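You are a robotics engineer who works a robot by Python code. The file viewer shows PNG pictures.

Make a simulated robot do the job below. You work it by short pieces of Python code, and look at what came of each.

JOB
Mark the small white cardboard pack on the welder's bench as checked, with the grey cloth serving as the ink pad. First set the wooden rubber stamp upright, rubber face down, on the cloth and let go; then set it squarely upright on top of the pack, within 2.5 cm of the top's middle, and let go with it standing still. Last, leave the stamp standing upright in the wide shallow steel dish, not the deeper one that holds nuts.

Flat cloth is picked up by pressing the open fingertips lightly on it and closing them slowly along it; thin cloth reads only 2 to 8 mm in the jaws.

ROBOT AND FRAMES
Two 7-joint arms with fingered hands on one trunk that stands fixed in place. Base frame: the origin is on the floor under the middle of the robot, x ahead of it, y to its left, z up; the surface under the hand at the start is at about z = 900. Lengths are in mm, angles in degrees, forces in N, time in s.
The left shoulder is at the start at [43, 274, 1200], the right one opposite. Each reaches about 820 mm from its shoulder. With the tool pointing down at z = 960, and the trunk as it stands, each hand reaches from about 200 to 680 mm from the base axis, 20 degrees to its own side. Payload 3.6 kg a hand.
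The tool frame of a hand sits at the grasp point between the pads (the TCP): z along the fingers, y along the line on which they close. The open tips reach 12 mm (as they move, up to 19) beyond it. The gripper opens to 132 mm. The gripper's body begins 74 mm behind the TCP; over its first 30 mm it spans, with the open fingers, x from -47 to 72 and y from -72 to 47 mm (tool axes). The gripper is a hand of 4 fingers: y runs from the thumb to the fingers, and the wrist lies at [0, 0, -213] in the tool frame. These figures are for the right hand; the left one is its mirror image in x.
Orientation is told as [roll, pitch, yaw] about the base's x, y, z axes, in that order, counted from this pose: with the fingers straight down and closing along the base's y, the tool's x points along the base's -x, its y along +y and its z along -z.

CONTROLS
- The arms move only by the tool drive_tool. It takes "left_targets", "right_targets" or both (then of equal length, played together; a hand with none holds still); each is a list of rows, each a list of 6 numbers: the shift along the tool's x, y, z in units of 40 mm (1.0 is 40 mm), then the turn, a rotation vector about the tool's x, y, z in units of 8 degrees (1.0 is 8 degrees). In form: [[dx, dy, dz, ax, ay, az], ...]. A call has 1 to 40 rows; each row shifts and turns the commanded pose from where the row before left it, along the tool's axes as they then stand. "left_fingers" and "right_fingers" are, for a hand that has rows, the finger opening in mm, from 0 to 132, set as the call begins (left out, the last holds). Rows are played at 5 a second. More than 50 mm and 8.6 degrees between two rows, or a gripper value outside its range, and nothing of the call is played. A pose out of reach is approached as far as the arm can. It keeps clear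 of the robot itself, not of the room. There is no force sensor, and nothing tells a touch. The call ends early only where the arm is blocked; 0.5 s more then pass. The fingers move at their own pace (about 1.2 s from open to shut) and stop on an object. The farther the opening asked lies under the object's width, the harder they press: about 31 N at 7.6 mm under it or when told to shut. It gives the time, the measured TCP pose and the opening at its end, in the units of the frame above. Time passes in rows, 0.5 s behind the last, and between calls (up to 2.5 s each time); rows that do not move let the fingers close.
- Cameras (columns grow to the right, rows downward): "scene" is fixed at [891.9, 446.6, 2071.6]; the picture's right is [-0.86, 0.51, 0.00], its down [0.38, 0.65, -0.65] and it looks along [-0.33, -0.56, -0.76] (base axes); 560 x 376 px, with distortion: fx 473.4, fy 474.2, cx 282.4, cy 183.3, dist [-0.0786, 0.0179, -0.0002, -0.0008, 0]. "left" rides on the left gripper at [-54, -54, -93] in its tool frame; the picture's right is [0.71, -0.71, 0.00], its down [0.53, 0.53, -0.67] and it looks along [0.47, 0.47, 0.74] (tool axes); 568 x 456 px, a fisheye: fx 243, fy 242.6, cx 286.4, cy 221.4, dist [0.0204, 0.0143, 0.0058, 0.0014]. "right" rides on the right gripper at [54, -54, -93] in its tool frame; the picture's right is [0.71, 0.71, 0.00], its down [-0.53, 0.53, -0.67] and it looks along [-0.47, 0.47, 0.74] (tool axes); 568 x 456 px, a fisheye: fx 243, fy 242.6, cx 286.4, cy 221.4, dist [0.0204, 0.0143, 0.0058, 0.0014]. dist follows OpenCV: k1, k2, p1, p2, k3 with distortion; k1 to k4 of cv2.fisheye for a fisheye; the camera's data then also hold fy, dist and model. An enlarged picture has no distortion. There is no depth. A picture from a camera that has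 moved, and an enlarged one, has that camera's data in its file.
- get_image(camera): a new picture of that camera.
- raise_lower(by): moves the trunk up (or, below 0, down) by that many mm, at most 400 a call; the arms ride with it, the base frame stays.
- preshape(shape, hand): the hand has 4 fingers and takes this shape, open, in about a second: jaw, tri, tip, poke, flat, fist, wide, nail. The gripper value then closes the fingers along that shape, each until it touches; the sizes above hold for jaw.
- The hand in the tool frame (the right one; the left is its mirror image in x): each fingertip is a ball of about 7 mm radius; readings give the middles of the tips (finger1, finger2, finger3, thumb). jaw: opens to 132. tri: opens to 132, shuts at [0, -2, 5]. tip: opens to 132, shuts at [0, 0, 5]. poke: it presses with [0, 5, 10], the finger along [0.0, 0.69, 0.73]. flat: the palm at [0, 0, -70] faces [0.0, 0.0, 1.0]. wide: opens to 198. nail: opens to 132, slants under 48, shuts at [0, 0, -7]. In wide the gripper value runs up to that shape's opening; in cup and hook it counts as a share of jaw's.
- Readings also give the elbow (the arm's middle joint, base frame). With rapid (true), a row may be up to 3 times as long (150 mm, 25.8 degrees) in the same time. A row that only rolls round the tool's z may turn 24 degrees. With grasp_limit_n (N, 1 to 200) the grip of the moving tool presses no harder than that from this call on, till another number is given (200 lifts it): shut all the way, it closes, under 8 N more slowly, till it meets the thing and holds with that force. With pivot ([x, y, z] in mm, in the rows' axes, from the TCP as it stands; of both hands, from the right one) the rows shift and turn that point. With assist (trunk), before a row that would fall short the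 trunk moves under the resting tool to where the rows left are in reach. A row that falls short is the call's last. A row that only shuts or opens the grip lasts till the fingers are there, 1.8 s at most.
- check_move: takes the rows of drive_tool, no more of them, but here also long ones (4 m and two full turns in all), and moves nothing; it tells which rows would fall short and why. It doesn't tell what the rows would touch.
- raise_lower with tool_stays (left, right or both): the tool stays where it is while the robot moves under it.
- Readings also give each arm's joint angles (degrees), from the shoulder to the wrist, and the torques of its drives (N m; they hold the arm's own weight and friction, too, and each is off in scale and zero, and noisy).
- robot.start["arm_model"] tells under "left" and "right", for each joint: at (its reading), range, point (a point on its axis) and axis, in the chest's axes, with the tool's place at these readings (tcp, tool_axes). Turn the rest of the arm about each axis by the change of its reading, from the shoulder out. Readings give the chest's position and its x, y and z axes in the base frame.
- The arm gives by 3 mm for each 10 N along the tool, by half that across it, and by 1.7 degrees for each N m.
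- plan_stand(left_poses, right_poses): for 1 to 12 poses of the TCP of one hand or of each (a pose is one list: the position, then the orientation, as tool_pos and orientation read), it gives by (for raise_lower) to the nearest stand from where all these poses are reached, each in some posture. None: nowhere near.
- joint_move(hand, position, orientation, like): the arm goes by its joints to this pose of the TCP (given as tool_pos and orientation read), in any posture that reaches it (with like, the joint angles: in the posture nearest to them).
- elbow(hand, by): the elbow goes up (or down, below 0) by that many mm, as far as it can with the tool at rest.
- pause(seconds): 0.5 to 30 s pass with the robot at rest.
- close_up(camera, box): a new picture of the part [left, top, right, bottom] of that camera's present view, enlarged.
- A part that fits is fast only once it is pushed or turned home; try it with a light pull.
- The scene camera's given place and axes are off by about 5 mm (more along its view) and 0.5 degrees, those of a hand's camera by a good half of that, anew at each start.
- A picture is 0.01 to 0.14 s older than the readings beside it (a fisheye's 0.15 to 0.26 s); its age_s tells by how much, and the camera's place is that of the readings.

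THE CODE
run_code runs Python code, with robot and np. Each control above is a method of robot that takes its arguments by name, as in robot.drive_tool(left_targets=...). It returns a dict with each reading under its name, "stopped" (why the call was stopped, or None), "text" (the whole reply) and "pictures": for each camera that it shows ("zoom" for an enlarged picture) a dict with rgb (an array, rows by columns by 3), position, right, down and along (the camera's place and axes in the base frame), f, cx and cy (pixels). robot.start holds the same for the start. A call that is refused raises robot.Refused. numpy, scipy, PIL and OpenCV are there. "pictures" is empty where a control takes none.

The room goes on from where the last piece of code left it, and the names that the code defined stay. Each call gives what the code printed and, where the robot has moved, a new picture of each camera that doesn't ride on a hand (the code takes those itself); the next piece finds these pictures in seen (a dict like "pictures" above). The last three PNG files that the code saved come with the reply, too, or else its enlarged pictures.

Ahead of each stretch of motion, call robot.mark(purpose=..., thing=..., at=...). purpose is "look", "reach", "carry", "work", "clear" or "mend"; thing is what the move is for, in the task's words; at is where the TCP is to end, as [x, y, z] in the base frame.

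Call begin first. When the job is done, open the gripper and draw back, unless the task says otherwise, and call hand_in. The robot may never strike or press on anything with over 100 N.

Request:
begin()

```text
The code runs in /workdir/runs/start0.
t: 0.0
left_tool_pos: [353.7, -18.4, 1206.6]
left_orientation: [0.1, 0.0, 0.0]
left_opening: 132.0
left_shape: jaw
left_fingertips: [[-72.9, -0.2, 4.6], [-0.6, 73.3, 4.7], [72.9, 0.1, 5.8], [-0.4, -73.0, 4.6]]
left_joint angles: [113.9, 26.4, -60.7, 85.7, -66.1, 105.0, -0.2]
left_joint torques: [12.41, 5.01, 5.01, -2.0, -0.03, -0.14, 0.08]
left_elbow: [323.8, 255.8, 1333.5]
right_tool_pos: [353.9, -427.4, 1200.7]
right_orientation: [0.0, 0.0, 0.0]
right_opening: 132.0
right_shape: jaw
right_fingertips: [[72.2, -0.5, 5.8], [-0.3, 71.7, 5.2], [-72.6, 0.0, 5.6], [0.3, -72.8, 4.9]]
right_joint angles: [80.0, 95.0, -43.5, 105.4, 114.6, -115.3, -52.2]
right_joint torques: [6.05, 5.8, 3.53, -1.24, -0.04, -0.01, 0.0]
right_elbow: [134.8, -562.7, 1281.8]
trunk travel left (down, up): [-450.0, 226.0]
chest position: [6.2, 0.9, 1173.8]
chest axes: [[0.9998, 0.0004, -0.0217], [-0.0004, 1.0, 0.0001], [0.0217, 0.0, 0.9998]]
at 0 s; pictures: scene
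```

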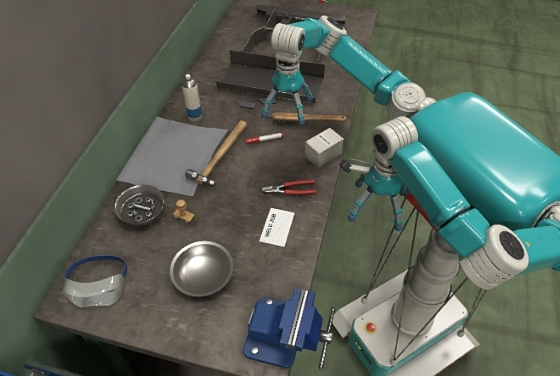

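```python
from PIL import Image
import json
print(robot.start.keys())
sc=robot.start['pictures']['scene']
print({k:v for k,v in sc.items() if k!='rgb'})
z=robot.close_up(camera='scene',box=[100,100,360,310])
zp=z['pictures']['zoom']
print({k:v for k,v in zp.items() if k!='rgb'}, zp['rgb'].shape)
Image.fromarray(zp['rgb']).save('z0.png')
l=robot.get_image(camera='left');r=robot.get_image(camera='right')
Image.fromarray(l['pictures']['left']['rgb']).save('l0.png')
Image.fromarray(r['pictures']['right']['rgb']).save('r0.png')
print({k:v for k,v in l['pictures']['left'].items() if k!='rgb'})
print(robot.start['arm_model'])
```

```text
dict_keys(['stopped', 'text', 't', 'left_tool_pos', 'left_orientation', 'left_opening', 'left_shape', 'left_fingertips', 'left_joint angles', 'left_joint torques', 'left_elbow', 'right_tool_pos', 'right_orientation', 'right_opening', 'right_shape', 'right_fingertips', 'right_joint angles', 'right_joint torques', 'right_elbow', 'trunk travel left (down, up)', 'chest position', 'chest axes', 'pictures', 'arm_model'])
{'position': array([ 891.9,  446.6, 2071.6]), 'right': array([-0.8617,  0.5074,  0.    ]), 'down': array([ 0.3838,  0.6518, -0.654 ]), 'along': array([-0.3319, -0.5636, -0.7565]), 'f': 473.4, 'cx': 282.4, 'cy': 183.3, 'fy': 474.2, 'dist': array([-0.0786,  0.0179, -0.0002, -0.0008,  0.    ]), 'model': 'radial', 'age_s': 0.102}
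{'position': array([ 891.9,  446.6, 2071.6]), 'right': array([-0.8617,  0.5074,  0.    ]), 'down': array([ 0.3838,  0.6518, -0.654 ]), 'along': array([-0.3319, -0.5636, -0.7565]), 'f': 835.0, 'cx': 374.4, 'cy': 148.5, 'age_s': 0.102} (375, 560, 3)
{'position': array([ 408.5,  -71.8, 1297.8]), 'right': array([-0.7062, -0.708 ,  0.0015]), 'down': array([-0.5257,  0.5258,  0.6687]), 'along': array([-0.4743,  0.4715, -0.7435]), 'f': 243.0, 'cx': 286.4, 'cy': 221.4, 'fy': 242.6, 'dist': array([0.0204, 0.0143, 0.0058, 0.0014]), 'model': 'fisheye', 'age_s': 0.182}
{'left': {'at': [113.89, 26.41, -60.7, 85.69, -66.06, 105.0, -0.16], 'range': [[-66.0, 170.0], [-23.0, 147.0], [-147.0, 147.0], [2.0, 144.0], [-164.0, 164.0], [-115.0, 115.0], [-172.0, 172.0]], 'point': [[19.1, 214.6, 1.5], [37.4, 274.3, 28.5], [121.9, 277.6, 68.7], [316.9, 256.9, 169.2], [343.0, 171.0, 205.1], [342.5, -18.1, 255.8], [343.7, -18.1, 200.8]], 'axis': [[0.0002, -0.9554, -0.2955], [-0.4056, -0.2702, 0.8732], [-0.9022, -0.0349, -0.4299], [0.4255, -0.2353, -0.8738], [0.0026, 0.9659, -0.2589], [0.9998, 0.0031, 0.0217], [-0.0217, 0.0001, 0.9998]], 'slides': [False, False, False, False, False, False, False], 'tcp': [347.1, -18.1, 42.9], 'tool_axes': [[-0.9998, -0.0003, -0.0217], [-0.0003, 1.0, -0.0001], [0.0217, -0.0001, -0.9998]]}, 'right': {'at': [80.0, 94.96, -43.5, 105.39, 114.58, -115.25, -52.17], 'range': [[-66.0, 170.0], [-23.0, 147.0], [-147.0, 147.0], [2.0, 144.0], [-164.0, 164.0], [-115.0, 115.0], [-172.0, 172.0]], 'point': [[19.1, -214.5, 1.5], [38.8, -277.6, 17.4], [58.4, -366.0, 41.2], [126.9, -563.1, 112.0], [203.7, -536.0, 164.0], [341.7, -427.3, 250.6], [342.9, -427.3, 195.6]], 'axis': [[-0.0002, -0.9553, 0.2956], [-0.1729, -0.2911, -0.9409], [0.2085, -0.9445, 0.2539], [-0.5793, 0.0899, 0.8102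], [0.7045, 0.5553, 0.4421], [0.6139, -0.7893, 0.0131], [0.0217, 0.0002, -0.9998]], 'slides': [False, False, False, False, False, False, False], 'tcp': [346.3, -427.3, 37.7], 'tool_axes': [[-0.9998, -0.0009, -0.0217], [-0.0009, 1.0, 0.0002], [0.0217, 0.0002, -0.9998]]}}
at 0 s; pictures: z0.png, l0.png, r0.png
```

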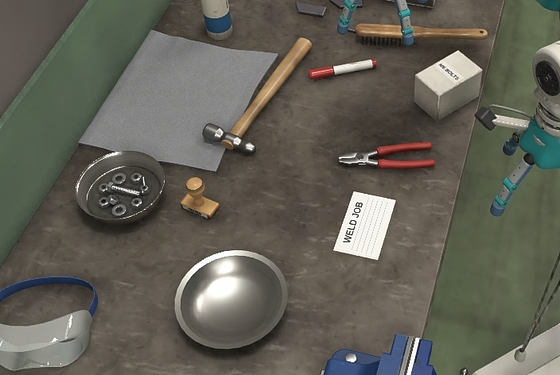

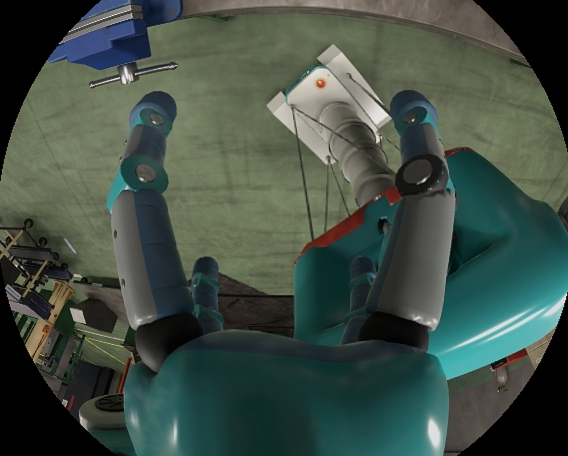

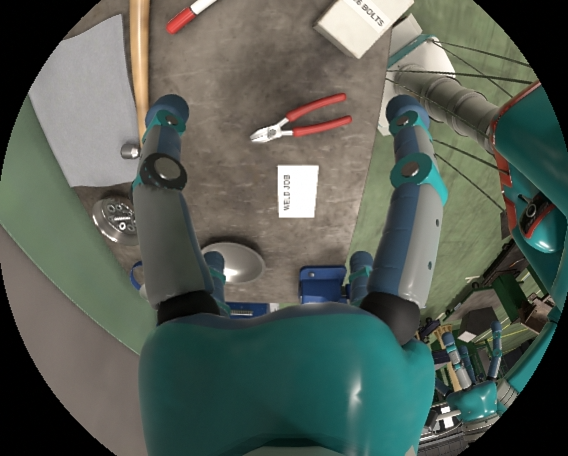

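```python
import cv2
def ray(p,u,v):
    if p.get('model')=='fisheye':
        K=np.array([[p['f'],0,p['cx']],[0,p['fy'],p['cy']],[0,0,1]])
        x,y=cv2.fisheye.undistortPoints(np.array([[[u,v]]],float),K,np.array(p['dist'],float))[0,0]
    elif p.get('model')=='radial':
        K=np.array([[p['f'],0,p['cx']],[0,p['fy'],p['cy']],[0,0,1]])
        x,y=cv2.undistortPoints(np.array([[[u,v]]],float),K,np.array(p['dist'],float))[0,0]
    else:
        x=(u-p['cx'])/p['f'];y=(v-p['cy'])/p.get('fy',p['f'])
    d=np.array(p['right'])*x+np.array(p['down'])*y+np.array(p['along'])
    return np.array(p['position'],float),d/np.linalg.norm(d)
def onz(p,u,v,z):
    o,d=ray(p,u,v);return o+d*(z-o[2])/d[2]
def proj(p,P):
    q=np.array(P,float)-p['position'];c=np.array([q@p['right'],q@p['down'],q@p['along']])
    if p.get('model')=='fisheye':
        r=np.hypot(c[0],c[1]);th=np.arctan2(r,c[2]);k=p['dist']
        td=th*(1+k[0]*th**2+k[1]*th**4+k[2]*th**6+k[3]*th**8)
        return np.array([p['cx']+p['f']*td*c[0]/r,p['cy']+p['fy']*td*c[1]/r])
    elif p.get('model')=='radial':
        K=np.array([[p['f'],0,p['cx']],[0,p['fy'],p['cy']],[0,0,1]])
        return cv2.projectPoints(c.reshape(1,3),np.zeros(3),np.zeros(3),K,np.array(p['dist'],float))[0][0,0]
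    return np.array([p['cx']+p['f']*c[0]/c[2],p['cy']+p.get('fy',p['f'])*c[1]/c[2]])
def tri(obs):
    A=np.zeros((3,3));b=np.zeros(3);R=[]
    for p,u,v in obs:
        o,d=ray(p,u,v);M=np.eye(3)-np.outer(d,d);A+=M;b+=M@o;R.append((o,M))
    P=np.linalg.solve(A,b)
    return P,[float(np.linalg.norm(M@(P-o))) for o,M in R]
def zoom(cam,box,name,scale=1):
    p=robot.close_up(camera=cam,box=box)['pictures']['zoom']
    im=Image.fromarray(p['rgb'])
    if scale!=1: im=im.resize((im.width*scale,im.height*scale),Image.LANCZOS)
    im.save(name);return p
np.set_printoptions(precision=1,suppress=True)
R0=r['pictures']['right']
zs=zoom('scene',[150,186,220,233],'zs.png',2)
zb=zoom('scene',[284,120,364,174],'zb.png',2)
zc=zoom('scene',[108,105,258,206],'zc.png',2)
for p in (zs,zb,zc):print(p['rgb'].shape,p['f'],p['cx'],p['cy'])
for n,(u,v) in dict(stamp=(184,216),dish=(201,269),cloth=(165,155),pack=(323,155),card=(277,227)).items(): print(n,onz(sc,u,v,900))
```

```text
(375, 560, 3) 3743.6 1053.7 -20.8
(375, 560, 3) 3281.9 -9.7 439.9
(375, 560, 3) 1742.7 649.7 291.1
stamp [ 708.3 -465.7  900. ]
dish [ 740.1 -266.7  900. ]
cloth [ 662.8 -744.2  900. ]
pack [ 191.6 -466.2  900. ]
card [ 480.7 -283.9  900. ]
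at 0 s; pictures: zs.png, zb.png, zc.png
```

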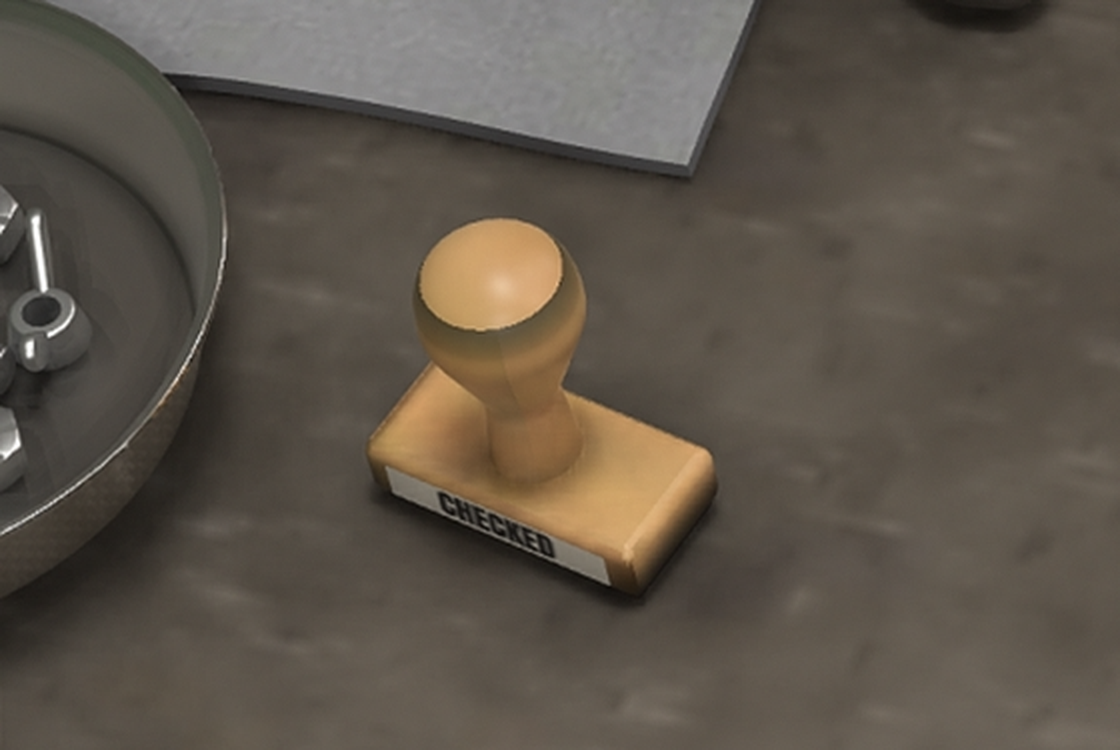

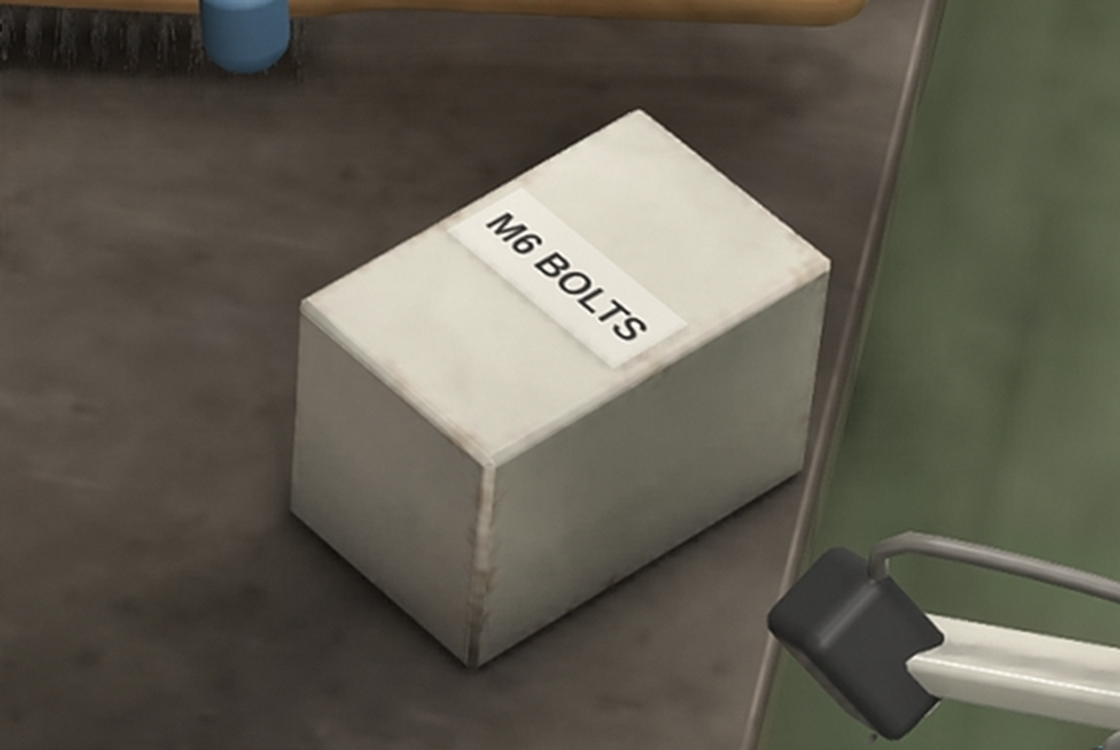

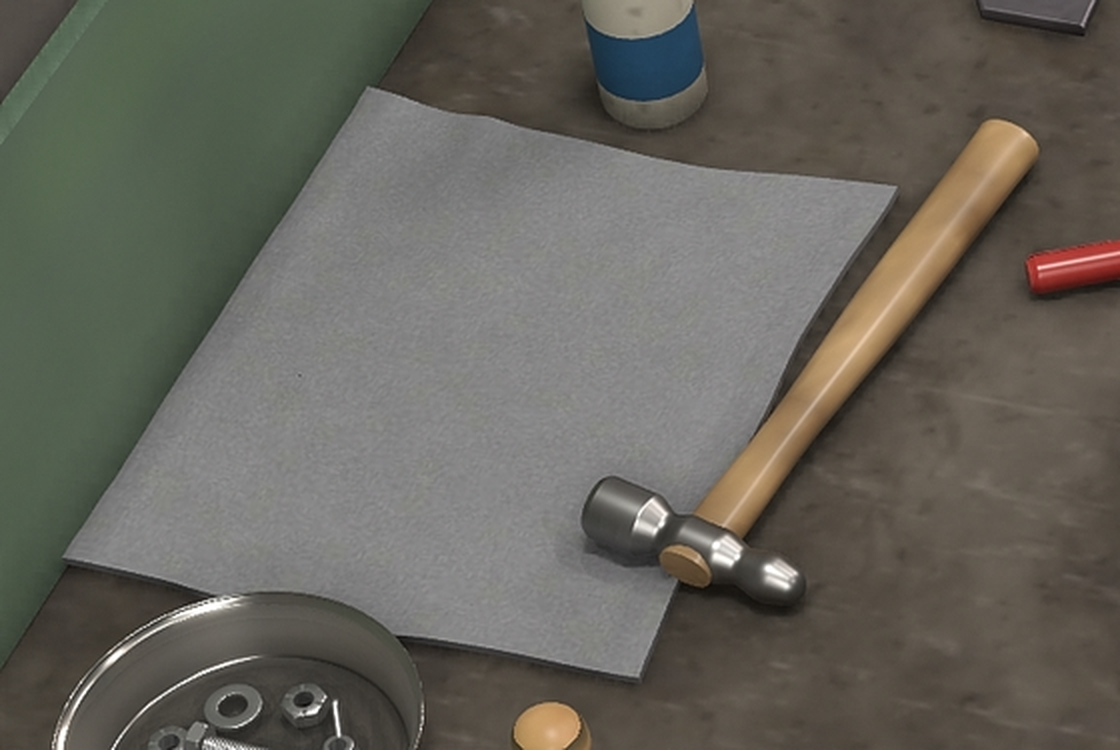

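```python
zr1=zoom('right',[240,130,360,230],'zr1.png',2)
zr2=zoom('right',[300,0,430,90],'zr2.png',2)
zcard=zoom('scene',[242,170,332,250],'zcard.png',2)
for p in (zr1,zr2,zcard):print(p['rgb'].shape,p['f'],p['cx'],p['cy'],p['position'])
```

```text
(568, 568, 3) 1073.6 217.1 482.6 [ 300.4 -480.5 1294.1]
(568, 568, 3) 661.0 -41.0 951.3 [ 300.4 -480.5 1294.1]
(375, 560, 3) 2218.3 258.3 62.3 [ 891.9  446.6 2071.6]
at 0 s; pictures: zr1.png, zr2.png, zcard.png
```

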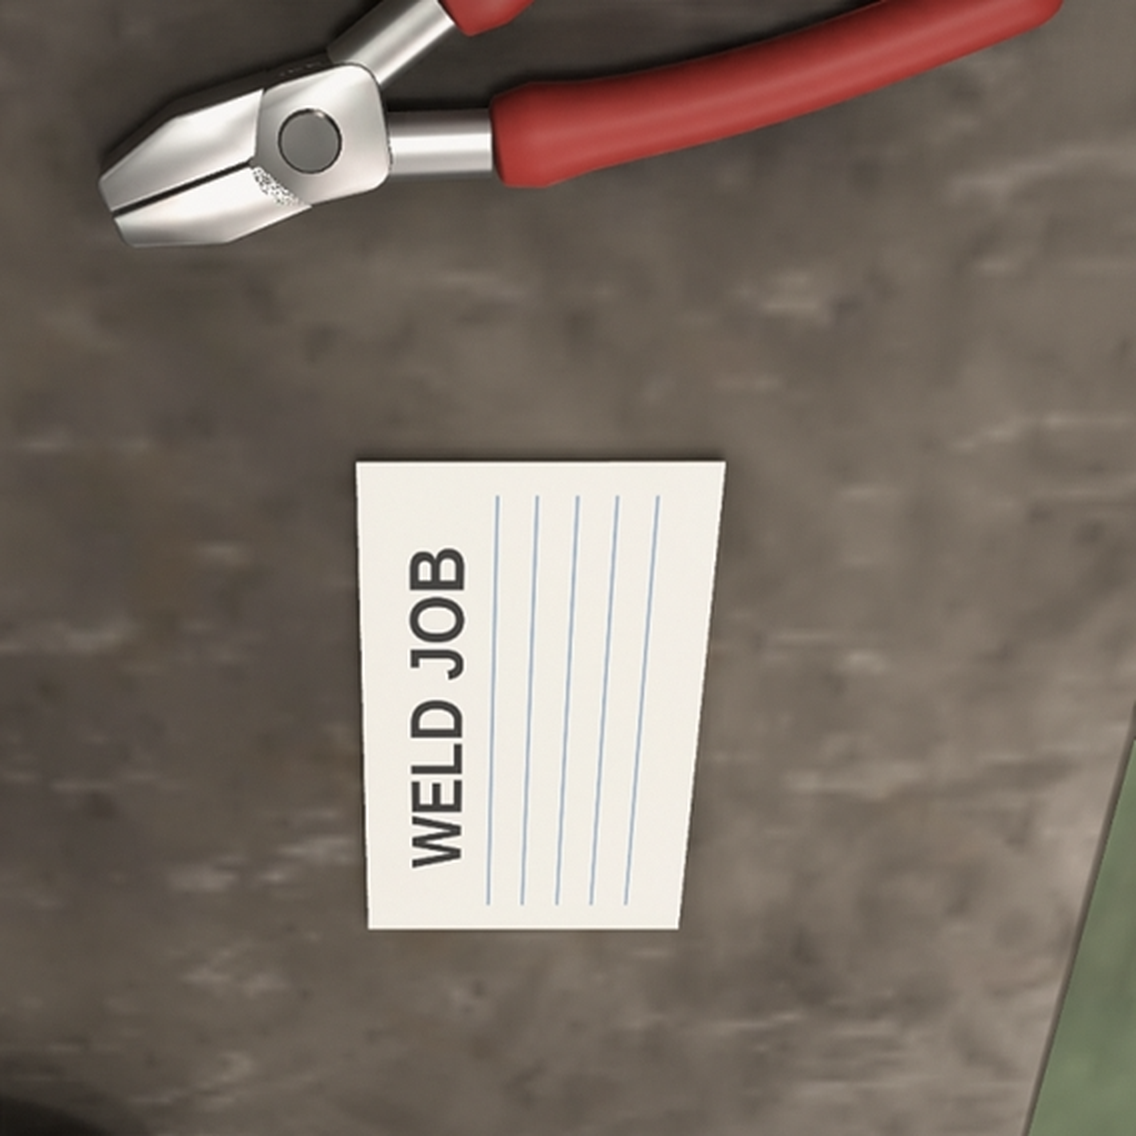

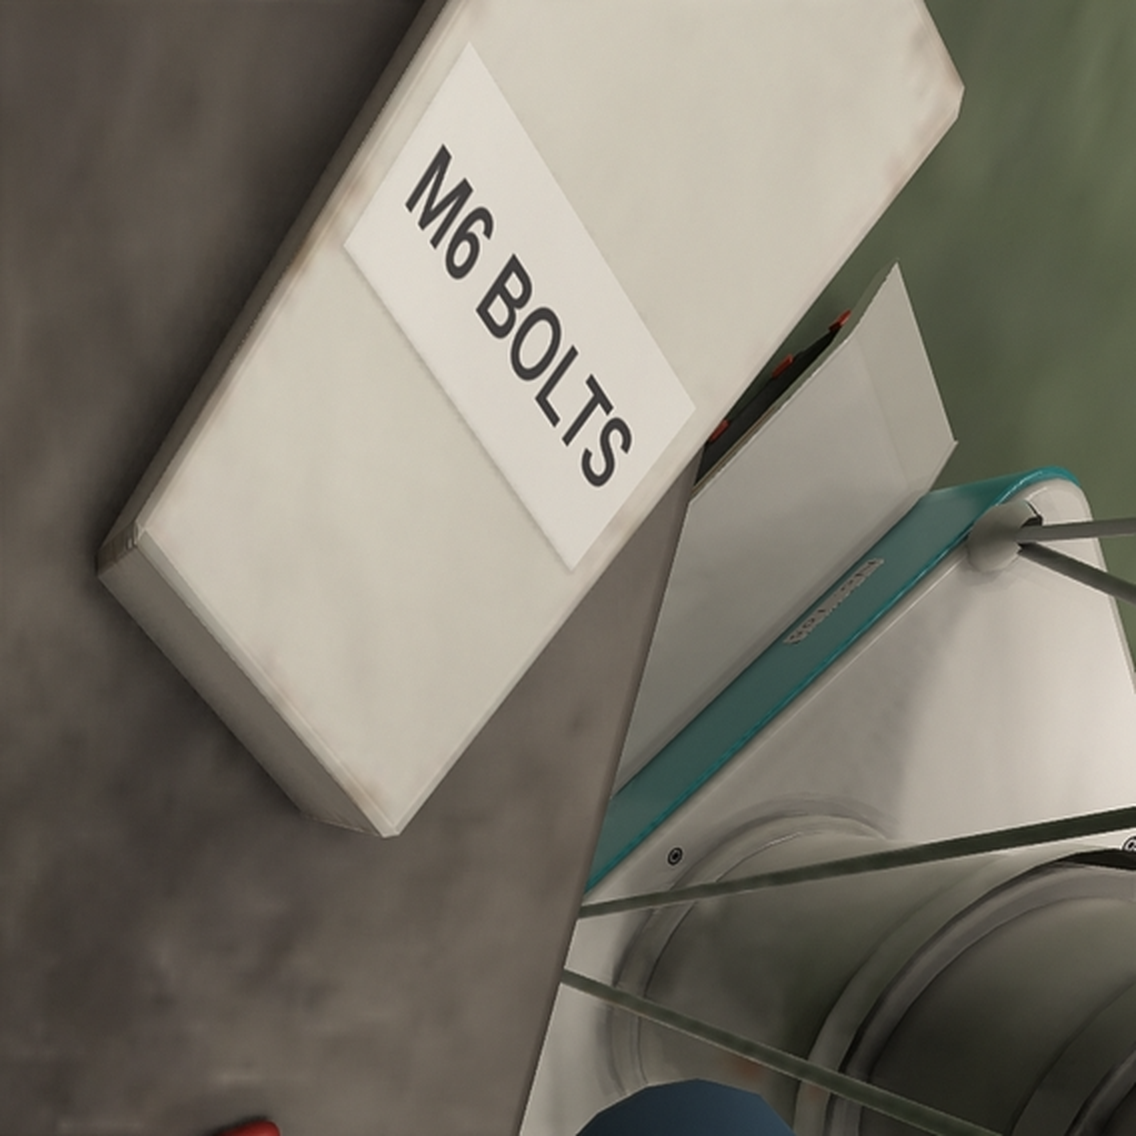

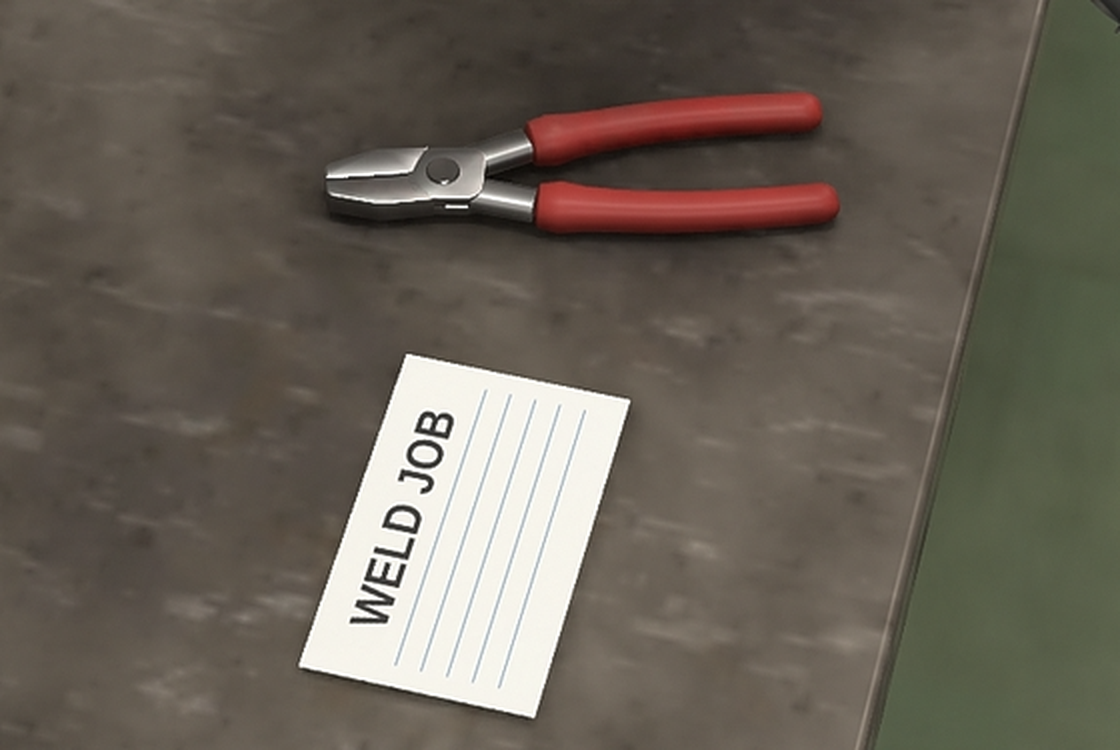

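```python
def h(p,u,v,s=2): return (p,(u+.5)/s-.5,(v+.5)/s-.5)
pairs=dict(c1=[h(zr1,357,462),h(zcard,407,354)],c2=[h(zr1,725,462),h(zcard,630,400)],c3=[h(zr1,679,929),h(zcard,535,718)],c4=[h(zr1,369,929),h(zcard,300,666)],
 rivet=[h(zr1,310,141),h(zcard,442,170)],
 l1=[h(zr2,470,42),h(zb,522,187)],l2=[h(zr2,695,408),h(zb,688,325)],l3=[h(zr2,572,570),h(zb,619,367)],l4=[h(zr2,344,245),h(zb,449,231)],
 b1=[h(zr2,140,527),h(zb,303,301)],b2=[h(zr2,393,832),h(zb,489,463)],b3=[h(zr2,963,92),h(zb,829,261)],bb=[h(zr2,97,572),h(zb,291,510)])
for k,o in pairs.items(): print(k,*tri(o))
for zt in (900,):
  print('stamp base',[onz(*h(zs,u,v),zt) for u,v in [(373,482),(640,598),(716,500)]])
  for zz in (915,920,925): print('top',zz,[onz(*h(zs,u,v),zz) for u,v in [(368,445),(628,560),(711,455),(536,447)]])
  for zz in (960,970,980): print('knob',zz,onz(*h(zs,499,300),zz),onz(*h(zs,414,300),zz),onz(*h(zs,586,300),zz))
  print('cloth',[onz(*h(zc,u,v),903) for u,v in [(368,87),(897,186),(640,677),(64,556)]])
  print('hammer',[onz(*h(zc,u,v),915) for u,v in [(595,510),(800,585),(1010,135)]])
  print('bottle',onz(*h(zc,652,95),900))
```

```text
c1 [ 462.1 -346.   912.7] [4.603538384625196, 4.603538384625035]
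c2 [ 409.4 -293.8  912.7] [3.0278965796772845, 3.0278965796772495]
c3 [ 497.6 -205.   909. ] [3.5569002426968823, 3.5569002426967646]
c4 [ 550.7 -257.7  909.1] [4.7322355590636045, 4.732235559063677]
rivet [ 418.1 -398.9  926.6] [4.721486649408012, 4.721486649407989]
l1 [ 200.3 -475.8  998.1] [0.7606116434334332, 0.7606116434333545]
l2 [ 190.2 -421.3  992.7] [1.535012125844606, 1.5350121258446732]
l3 [ 211.8 -418.2  992.6] [1.4435042096456134, 1.4435042096456152]
l4 [ 221.9 -473.1  996.7] [0.08792703270420889, 0.08792703270425338]
b1 [ 261.1 -472.3  994. ] [1.6374847014556275, 1.6374847014556662]
b2 [ 251.1 -409.7  989.4] [0.4954502666368152, 0.49545026663675285]
b3 [ 149.3 -423.3  990.8] [2.7120404962225693, 2.712040496222527]
bb [ 261.7 -471.5  924.5] [1.8680665791618623, 1.8680665791619608]
stamp base [array([ 737.9, -481.7,  900. ]), array([ 704.1, -429.5,  900. ]), array([ 682. , -443.8,  900. ])]
top 915 [array([ 737.4, -478.7,  915. ]), array([ 704.9, -427.7,  915. ]), array([ 681.2, -442.8,  915. ]), array([ 709.6, -461.8,  915. ])]
top 920 [array([ 738.1, -474.7,  920. ]), array([ 705.8, -423.9,  920. ]), array([ 682.1, -439. ,  920. ]), array([ 710.4, -457.9,  920. ])]
top 925 [array([ 738.7, -470.7,  925. ]), array([ 706.6, -420.2,  925. ]), array([ 683. , -435.1,  925. ]), array([ 711.2, -453.9,  925. ])]
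knob 960 [ 709.2 -462.3  960. ] [ 723.  -470.5  960. ] [ 695. -454.  960.]
knob 970 [ 710.8 -454.2  970. ] [ 724.5 -462.2  970. ] [ 696.8 -445.9  970. ]
knob 980 [ 712.5 -446.   980. ] [ 726. -454.  980.] [ 698.6 -437.8  980. ]
cloth [array([ 617. , -948.3,  903. ]), array([ 419.1, -746.6,  903. ]), array([ 652.9, -522.5,  903. ]), array([ 846.4, -717.4,  903. ])]
hammer [array([ 634. , -611.8,  915. ]), array([ 574. , -525.1,  915. ]), array([ 359.6, -739.3,  915. ])]
bottle [ 494.7 -873.2  900. ]
at 0 s; pictures: none, as the robot has not moved
```

```python
from scipy.spatial.transform import Rotation as Rot
R00=np.diag([-1.,1,-1])
def RofO(o): return Rot.from_euler('xyz',o,degrees=True).as_matrix()@R00
def OofR(R): return Rot.from_matrix(R@R00.T).as_euler('xyz',degrees=True)
def Rtool(az,tilt,spin):
    # tool z leans by tilt toward azimuth az; spin = yaw before the lean
    a=np.radians(az);ax=np.array([np.sin(a),-np.cos(a),0])
    return Rot.from_rotvec(ax*np.radians(tilt)).as_matrix()@Rot.from_euler('z',spin,degrees=True).as_matrix()@R00
print(Rtool(0,30,0))
P=dict(stamp=[712,-452,965],cloth=[580,-730,968],pack=[205,-448,1050],dish=[740,-267,968])
for k,p in P.items():
    az=np.degrees(np.arctan2(p[1]+274,p[0]-43))
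    for tilt in (0,15,30,45):
        try:
            res=robot.plan_stand(right_poses=[list(p)+list(OofR(Rtool(az,tilt,0)))])
            print(k,tilt,res['text'])
        except Exception as e: print(k,tilt,e)
```

```text
[[-0.9  0.   0.5]
 [ 0.   1.   0. ]
 [-0.5  0.  -0.9]]
stamp 0 by: None
stamp 15 by: None
stamp 30 by: None
stamp 45 by: -100.0
cloth 0 by: None
cloth 15 by: None
cloth 30 by: None
cloth 45 by: -100.0
pack 0 by: 0.0
pack 15 by: -100.0
pack 30 by: -200.0
pack 45 by: -300.0
dish 0 by: None
dish 15 by: None
dish 30 by: None
dish 45 by: -100.0
at 0 s; pictures: scene
```

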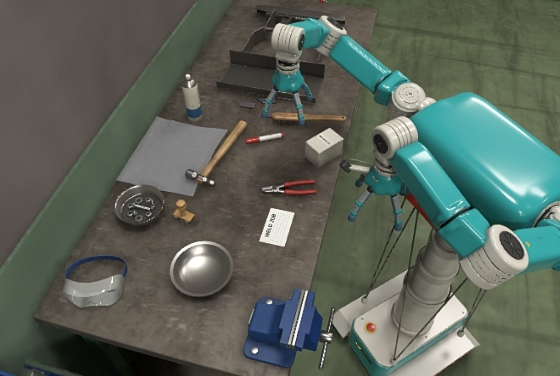

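```python
from scipy.optimize import least_squares, minimize
AM=robot.start['arm_model']
CP=np.array(robot.start['chest position']);CA=np.array(robot.start['chest axes']).T
def rv(ax,a):
    x,y,z=ax;K=np.array([[0,-z,y],[z,0,-x],[-y,x,0]]);return np.eye(3)+np.sin(a)*K+(1-np.cos(a))*K@K
def fk(q,hand='right',dz=0,full=False):
    m=AM[hand];R=np.eye(3);t=np.zeros(3);pts=[];axs=[]
    for i in range(7):
        ax=np.array(m['axis'][i]);ax=ax/np.linalg.norm(ax);p=np.array(m['point'][i])
        pts.append(CA@(R@p+t)+CP+[0,0,dz]);axs.append(CA@R@ax)
        Ri=rv(ax,np.radians(q[i]-m['at'][i]));ti=p-Ri@p
        t=R@ti+t;R=R@Ri
    P=CA@(R@np.array(m['tcp'])+t)+CP+[0,0,dz];Rt=CA@R@np.array(m['tool_axes']).T
    if full:return P,Rt,np.array(pts),np.array(axs)
    return P,Rt
q0=np.array(robot.start['right_joint angles'])
P_,R_,pts,axs=fk(q0,full=True);print(P_,R_.round(3).tolist(),pts,robot.start['right_elbow'])
for e in (2,10,20,30,45,60,90,120,144):
    q=q0.copy();q[3]=e;_,_,pts,_=fk(q,full=True);print(e,np.linalg.norm(pts[5]-pts[1]))
q=q0.copy()
for a in (-60,0,30,60,90,120,160):
    q[0]=a;print(a,fk(q,full=True)[2][1])
print(robot.check_move(right_targets=[[0,0,1,0,0,0]])['text'])
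```

```text
[ 353.1 -426.5 1204. ] [[-1.0, -0.001, -0.001], [-0.001, 1.0, -0.0], [0.001, -0.0, -1.0]] [[  25.4 -213.6 1174.9]
 [  45.5 -276.7 1190.3]
 [  65.6 -365.1 1213.7]
 [ 135.5 -562.2 1283. ]
 [ 213.4 -535.1 1333.4]
 [ 353.3 -426.4 1417. ]
 [ 353.2 -426.4 1361.9]] [134.8, -562.7, 1281.8]
2 600.9473482726761
10 602.827938611497
20 601.0559452425987
30 594.7174133969758
45 576.7627640345087
60 548.9590584051475
90 465.8802500198598
120 351.20048082512517
144 242.03463020342303
-60 [   8.3 -278.6 1184.9]
0 [  25.4 -281.6 1174.9]
30 [  35.5 -280.8 1177.3]
60 [  43.  -278.6 1184.1]
90 [  45.9 -275.7 1193.6]
120 [  43.4 -272.7 1203.3]
160 [  33.1 -270.1 1211.9]
every row is in reach
right fingertips at the last pose, as now bent (base frame): [[280.0, -427.0, 1158.0], [352.0, -355.0, 1158.0], [424.0, -427.0, 1158.0], [352.0, -500.0, 1157.0]]
at 0 s; pictures: scene
```

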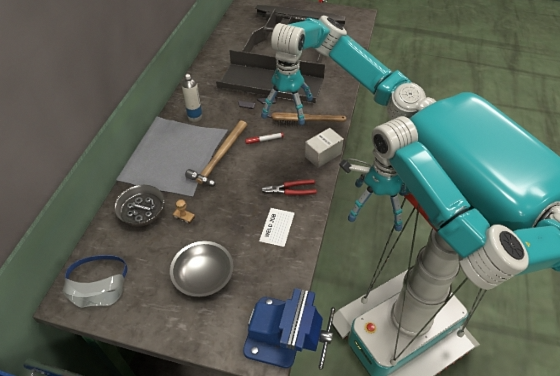

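```python
lo=np.array([x[0] for x in AM['right']['range']]);hi=np.array([x[1] for x in AM['right']['range']])
def ik(P,R,qi,dz=0,w=0.02,qref=None):
    qref=qi if qref is None else qref
    def f(q):
        p,r_=fk(q,dz=dz)
        return np.r_[p-P,200*Rot.from_matrix(r_@R.T).as_rotvec(),w*(q-qref)]
    s=least_squares(f,np.clip(qi,lo+.01,hi-.01),bounds=(lo,hi),max_nfev=60)
    e=f(s.x);return s.x,np.linalg.norm(e[:3]),np.degrees(np.linalg.norm(e[3:6])/200)
def RT(az,tilt,rel=-45): return Rtool(az,tilt,az+rel)
mid=(lo+hi)/2
for dz in (0,-80,100):
  for k,p in P.items():
    if k=='pack':continue
    az=np.degrees(np.arctan2(p[1]+274,p[0]-43))
    for tilt in (33,38):
        q,e,er=ik(np.array(p),RT(az,tilt),np.array([70,40,-40,40,100,-50,-45.]),dz)
        print(dz,k,round(az),tilt,q,round(e,1),round(er,1))
for dz in (0,-80,100):
  for az in (-150,-120,-90,-60,0,30,45,60,75,90,120):
    q,e,er=ik(np.array(P['pack']),RT(az,38),q0,dz)
    print(dz,az,q,round(e,1),round(er,1),fk(q,dz=dz,full=True)[2][3])
zd=zoom('scene',[150,232,256,304],'zd.png',2)
```

```text
0 stamp -15 33 [ 71.3  49.6 -59.9  45.8  66.9 -59.  -16.7] 0.0 0.0
0 stamp -15 38 [ 67.3  52.1 -56.7  53.8  59.6 -56.3 -10.6] 0.0 0.0
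0 cloth -40 33 [ 60.2  69.7 -55.5  37.7  75.1 -56.1 -20.7] 0.0 0.0
0 cloth -40 38 [ 55.   73.2 -53.1  47.5  69.2 -51.8 -12.3] 0.0 0.0
0 dish 1 33 [ 78.4  33.9 -63.5  42.6  66.9 -58.8 -18.8] 0.0 0.0
0 dish 1 38 [ 74.7  36.9 -61.   51.2  59.3 -56.3 -12.5] 0.0 0.0
-80 stamp -15 33 [ 78.4  52.4 -59.4  46.6  69.3 -66.7 -18.5] 0.0 0.0
-80 stamp -15 38 [ 74.5  55.3 -56.6  55.2  63.6 -63.7 -12.8] 0.0 0.0
-80 cloth -40 33 [ 68.4  72.9 -55.4  38.   74.3 -64.6 -22.9] 0.0 0.0
-80 cloth -40 38 [ 62.7  76.9 -52.6  48.5  70.3 -60.4 -15.3] 0.0 0.0
-80 dish 1 33 [ 85.3  36.4 -62.6  43.2  70.2 -66.  -20.3] 0.0 0.0
-80 dish 1 38 [ 81.7  39.8 -60.6  52.6  64.  -63.2 -14.2] 0.0 0.0
100 stamp -15 33 [ 65.8  41.1 -62.1  33.2  67.7 -47.3 -20.8] 0.0 0.0
100 stamp -15 38 [ 61.5  44.3 -58.8  42.8  57.7 -44.7 -12. ] 0.0 0.0
100 cloth -40 33 [ 56.9  57.2 -56.5  18.7  80.2 -44.7 -30.6] 0.0 0.0
100 cloth -40 38 [ 50.5  63.3 -55.6  35.1  70.5 -40.4 -15.3] 0.0 0.0
100 dish 1 33 [ 72.7  25.  -65.6  28.1  68.  -47.1 -24.6] 0.0 0.0
100 dish 1 38 [ 68.6  29.3 -63.3  39.5  57.4 -44.7 -15. ] 0.0 0.0
0 -150 [  74.    90.8  -70.4  143.2  115.2 -115.  -172. ] 55.0 15.7 [ 159.3 -562.3 1250.9]
0 -120 [  83.9  100.   -80.6  144.   101.4 -115.   136.4] 4.0 1.2 [ 115.7 -569.3 1278.2]
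0 -90 [ -66.   117.5   71.1  144.    91.5 -108.7  109.4] 17.9 5.4 [  89.6 -559.2 1298.2]
0 -60 [  4.6 147.   -9.7 144.  101.  -62.2  67.9] 52.6 16.0 [  45.5 -455.2 1435.2]
0 0 [ 81.8 147.  -90.  144.  105.8 -50.  -36.1] 47.0 13.1 [-127.7 -515.9 1295.1]
0 30 [  62.9  147.   -90.   137.1  143.1  -39.6 -103. ] 34.7 7.4 [-111.1 -501.4 1341.8]
0 45 [  60.5  147.   -90.1  133.   153.1  -47.5 -125.5] 18.3 4.4 [-107.9 -499.7 1347.2]
0 60 [  63.3  147.   -90.4  130.9  152.4  -55.7 -136. ] 1.9 0.5 [-111.6 -501.7 1340.8]
0 75 [  99.1  144.1 -107.7  125.9  134.7  -76.7 -127.9] 0.0 0.0 [-114.9 -539.4 1245.4]
0 90 [  90.6  136.  -103.   121.8  139.2  -80.1 -142.3] 0.0 0.0 [ -77.7 -552.3 1273.8]
0 120 [ -19.3   78.5   35.3  113.3  127.1 -115.  -137.6] 0.0 0.0 [  -4.  -590.5 1130.7]
-80 -150 [ 104.4   93.8  -88.6  142.2  127.9 -115.  -172. ] 71.9 17.3 [ 144.9 -550.1 1228.7]
-80 -120 [  4.6 147.    2.3 136.4 122.4 -90.9 111.5] 0.0 0.0 [  45.5 -450.1 1358.5]
-80 -90 [  -8.1  117.1   34.9  144.   108.1 -115.   102.9] 11.1 2.8 [  59.5 -552.9 1247.5]
-80 -60 [ 39.1 147.  -20.6 144.  113.1 -77.   51.5] 37.9 11.1 [ -56.7 -466.5 1332.5]
-80 0 [-43.8  64.7  89.1 144.  107.3 -93.2 -21.4] 13.6 4.0 [-120.  -559.  1045.9]
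-80 30 [ -12.2   57.4   76.9  137.7  114.5 -115.   -43. ] 0.0 0.0 [ -21.7 -558.4  955.2]
-80 45 [ -12.8   58.8   73.   131.4  119.4 -115.   -57.3] 0.0 0.0 [ -20.8 -561.7  961.7]
-80 60 [ -14.2   62.    68.3  125.3  124.3 -115.   -71.6] 0.0 0.0 [ -21.  -568.5  977. ]
-80 75 [ -16.5   66.8   63.   119.8  129.1 -115.   -86.5] 0.0 0.0 [ -21.  -577.3 1001.3]
-80 90 [ -19.6   73.4   57.5  115.1  133.5 -115.  -102.4] 0.0 0.0 [ -19.  -586.2 1034.6]
-80 120 [ -29.6   90.5   49.7  108.7  139.9 -115.  -136.9] 0.1 0.0 [  -1.  -592.8 1122.5]
100 -150 [  50.5   82.5  -64.   139.9   96.5 -115.  -172. ] 45.6 15.8 [ 168.2 -565.8 1275.2]
100 -120 [  46.5   89.9  -61.3  143.4   82.4 -113.   142.2] 0.0 0.0 [ 135.2 -577.9 1296.9]
100 -90 [  37.7   87.6  -53.2  144.    69.6 -115.   114.4] 30.6 8.6 [ 128.9 -580.2 1275.8]
100 -60 [-66.  126.   40.7 144.   61.6 -82.1  95.7] 47.2 12.5 [ 127.1 -546.1 1396.4]
100 0 [-33.5 147.  -54.  144.  101.1  51.6 -40.8] 27.6 7.9 [ 133.5 -482.1 1486.8]
100 30 [ 20.  139.8 -86.3 143.   53.8  19.4 -27.5] 0.0 0.0 [ -10.4 -507.3 1488.7]
100 45 [  86.1  147.  -124.5  135.3  125.4  -37.9 -117.5] 0.0 0.0 [-134.6 -521.  1367.6]
100 60 [ 101.8  147.  -130.2  128.9  121.9  -55.5 -124.1] 0.0 0.0 [-128.8 -533.6 1322.9]
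100 75 [  93.7  136.1 -126.1  124.1  131.9  -57.5 -141.3] 0.0 0.0 [ -81.8 -554.6 1357.3]
100 90 [  73.2  125.9 -110.   120.6  141.1  -59.3 -157.9] 0.0 0.0 [ -26.5 -564.7 1391. ]
100 120 [  57.8  115.   -89.6  115.8  136.   -72.8 -172. ] 0.0 0.0 [  33.5 -575.8 1383.3]
at 0 s; pictures: zd.png
```

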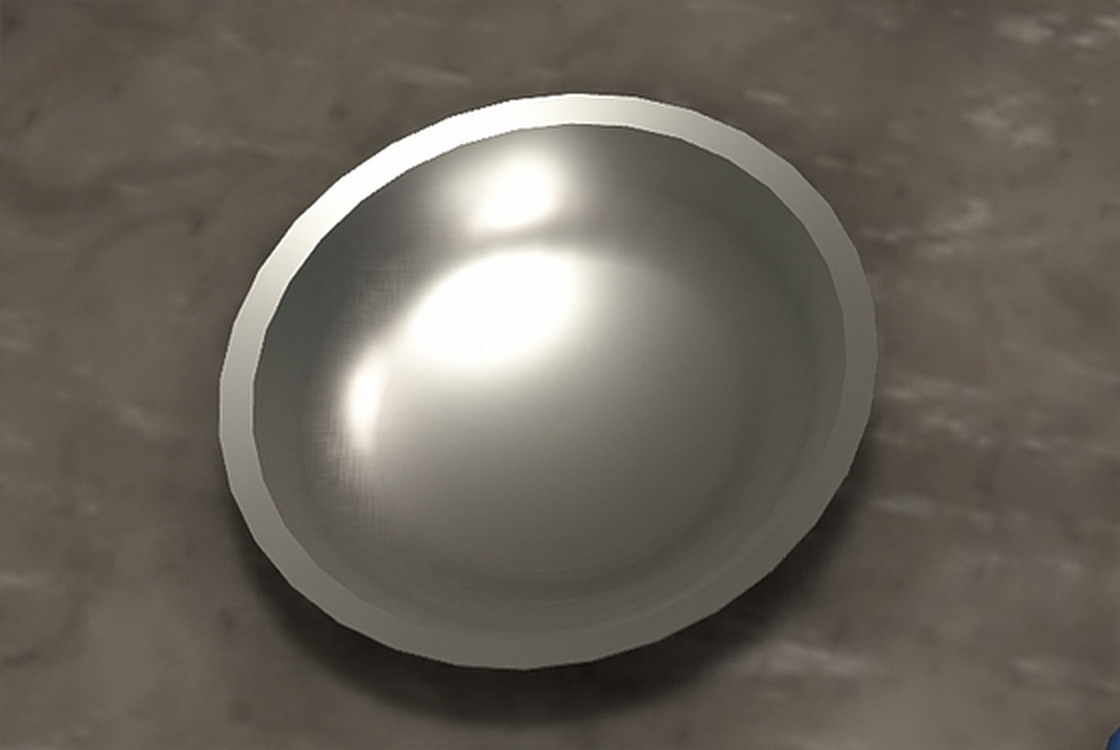

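```python
def rows_from(P0,R0_,poses):
    rows=[];p,R=np.array(P0,float),R0_
    for P1,R1 in poses:
        P1=np.array(P1,float)
        rows.append(list(R.T@(P1-p)/40)+list(np.degrees(Rot.from_matrix(R.T@R1).as_rotvec())/8))
        p,R=P1,R1
    return [[float(x) for x in r_] for r_ in rows]
CMD=[np.array(robot.start['right_tool_pos'],float),RofO(robot.start['right_orientation'])]
def chk(poses):
    res=robot.check_move(right_targets=rows_from(CMD[0],CMD[1],poses));return res['text']
for tilt in (30,33,36):
  for azp in (70,90,110):
    poses=[([620,-440,1070],RT(-15,tilt)),([712,-452,965],RT(-15,tilt)),([690,-470,1030],RT(-15,tilt)),([540,-720,1030],RT(-42,tilt)),([540,-728,968],RT(-42,tilt)),
     ([520,-700,1060],RT(-35,tilt)),([400,-560,1090],RT(25,tilt)),([205,-448,1090],RT(azp,tilt)),([205,-448,1050],RT(azp,tilt)),([205,-448,1090],RT(azp,tilt)),([450,-380,1090],RT(40,tilt)),([735,-270,1040],RT(1,tilt)),([740,-267,968],RT(1,tilt))]
    print(tilt,azp,chk(poses))
```

```text
30 70 every row is in reach
right fingertips at the last pose, as now bent (base frame): [[696.0, -216.0, 940.0], [784.0, -215.0, 991.0], [786.0, -317.0, 991.0], [697.0, -319.0, 940.0]]
30 90 every row is in reach
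right fingertips at the last pose, as now bent (base frame): [[696.0, -216.0, 940.0], [784.0, -215.0, 991.0], [786.0, -317.0, 991.0], [697.0, -319.0, 940.0]]
30 110 every row is in reach
right fingertips at the last pose, as now bent (base frame): [[696.0, -216.0, 940.0], [784.0, -215.0, 991.0], [786.0, -317.0, 991.0], [697.0, -319.0, 940.0]]
33 70 every row is in reach
right fingertips at the last pose, as now bent (base frame): [[697.0, -216.0, 938.0], [783.0, -215.0, 993.0], [785.0, -317.0, 993.0], [699.0, -319.0, 938.0]]
33 90 every row is in reach
right fingertips at the last pose, as now bent (base frame): [[697.0, -216.0, 938.0], [783.0, -215.0, 994.0], [785.0, -317.0, 994.0], [699.0, -319.0, 938.0]]
33 110 every row is in reach
right fingertips at the last pose, as now bent (base frame): [[697.0, -216.0, 938.0], [783.0, -215.0, 993.0], [785.0, -317.0, 993.0], [699.0, -319.0, 938.0]]
36 70 every row is in reach
right fingertips at the last pose, as now bent (base frame): [[699.0, -216.0, 936.0], [781.0, -215.0, 996.0], [783.0, -317.0, 996.0], [700.0, -319.0, 935.0]]
36 90 every row is in reach
right fingertips at the last pose, as now bent (base frame): [[699.0, -216.0, 936.0], [781.0, -215.0, 996.0], [783.0, -317.0, 996.0], [700.0, -319.0, 935.0]]
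36 110 every row is in reach
right fingertips at the last pose, as now bent (base frame): [[699.0, -216.0, 936.0], [781.0, -215.0, 996.0], [783.0, -317.0, 996.0], [700.0, -319.0, 935.0]]
at 0 s; pictures: scene
```

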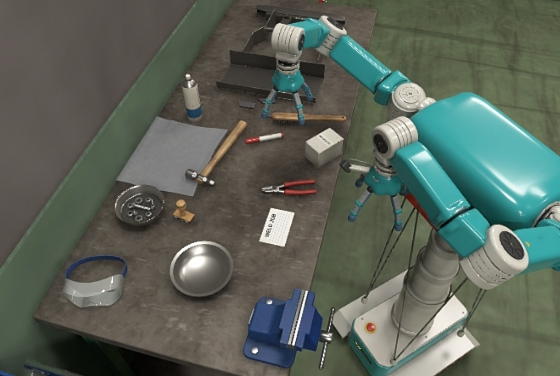

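```python
from PIL import ImageDraw
def tipsW(res,hand):
    R=RofO(res[hand+'_orientation']);return [np.array(res[hand+'_tool_pos'])+R@np.array(t) for t in res[hand+'_fingertips']]
def overlay(p,pts,name,s=2,rad=None):
    im=Image.fromarray(p['rgb']);im=im.resize((im.width*s,im.height*s),Image.LANCZOS);d=ImageDraw.Draw(im)
    for X in pts:
        u,v=(proj(p,X)+.5)*s-.5
        d.line([u-5,v,u+5,v],fill='red');d.line([u,v-5,u,v+5],fill='red')
        if rad:
            rr=rad*p['f']*s/((np.array(X)-p['position'])@p['along']);d.ellipse([u-rr,v-rr,u+rr,v+rr],outline='yellow')
        print(name,np.array(X),round(u,1),round(v,1))
    im.save(name)
zfr=robot.close_up(camera='scene',box=[243,70,333,130])['pictures']['zoom']
zfl=robot.close_up(camera='scene',box=[330,172,426,236])['pictures']['zoom']
overlay(zfr,tipsW(robot.start,'right'),'zfr.png',rad=7)
overlay(zfl,tipsW(robot.start,'left'),'zfl.png',rad=7)
overlay(R0,tipsW(robot.start,'right'),'r0o.png',rad=7)
```

```text
zfr.png [ 281.7 -427.9 1194.9] 844.0 413.7
zfr.png [ 354.2 -355.7 1195.5] 744.8 701.1
zfr.png [ 426.5 -427.4 1195.1] 300.1 626.3
zfr.png [ 353.6 -500.2 1195.8] 419.3 339.7
zfl.png [ 426.6  -18.6 1202. ] 288.2 576.9
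zfl.png [ 354.3   54.9 1202. ] 815.9 688.2
zfl.png [ 280.8  -18.3 1200.8] 862.2 290.8
zfl.png [ 354.1  -91.4 1201.9] 362.5 191.8
r0o.png [ 281.7 -427.9 1194.9] 807.3 219.0
r0o.png [ 354.2 -355.7 1195.5] 721.2 527.0
r0o.png [ 426.5 -427.4 1195.1] 420.3 526.5
r0o.png [ 353.6 -500.2 1195.8] 331.5 219.1
at 0 s; pictures: zfr.png, zfl.png, r0o.png
```

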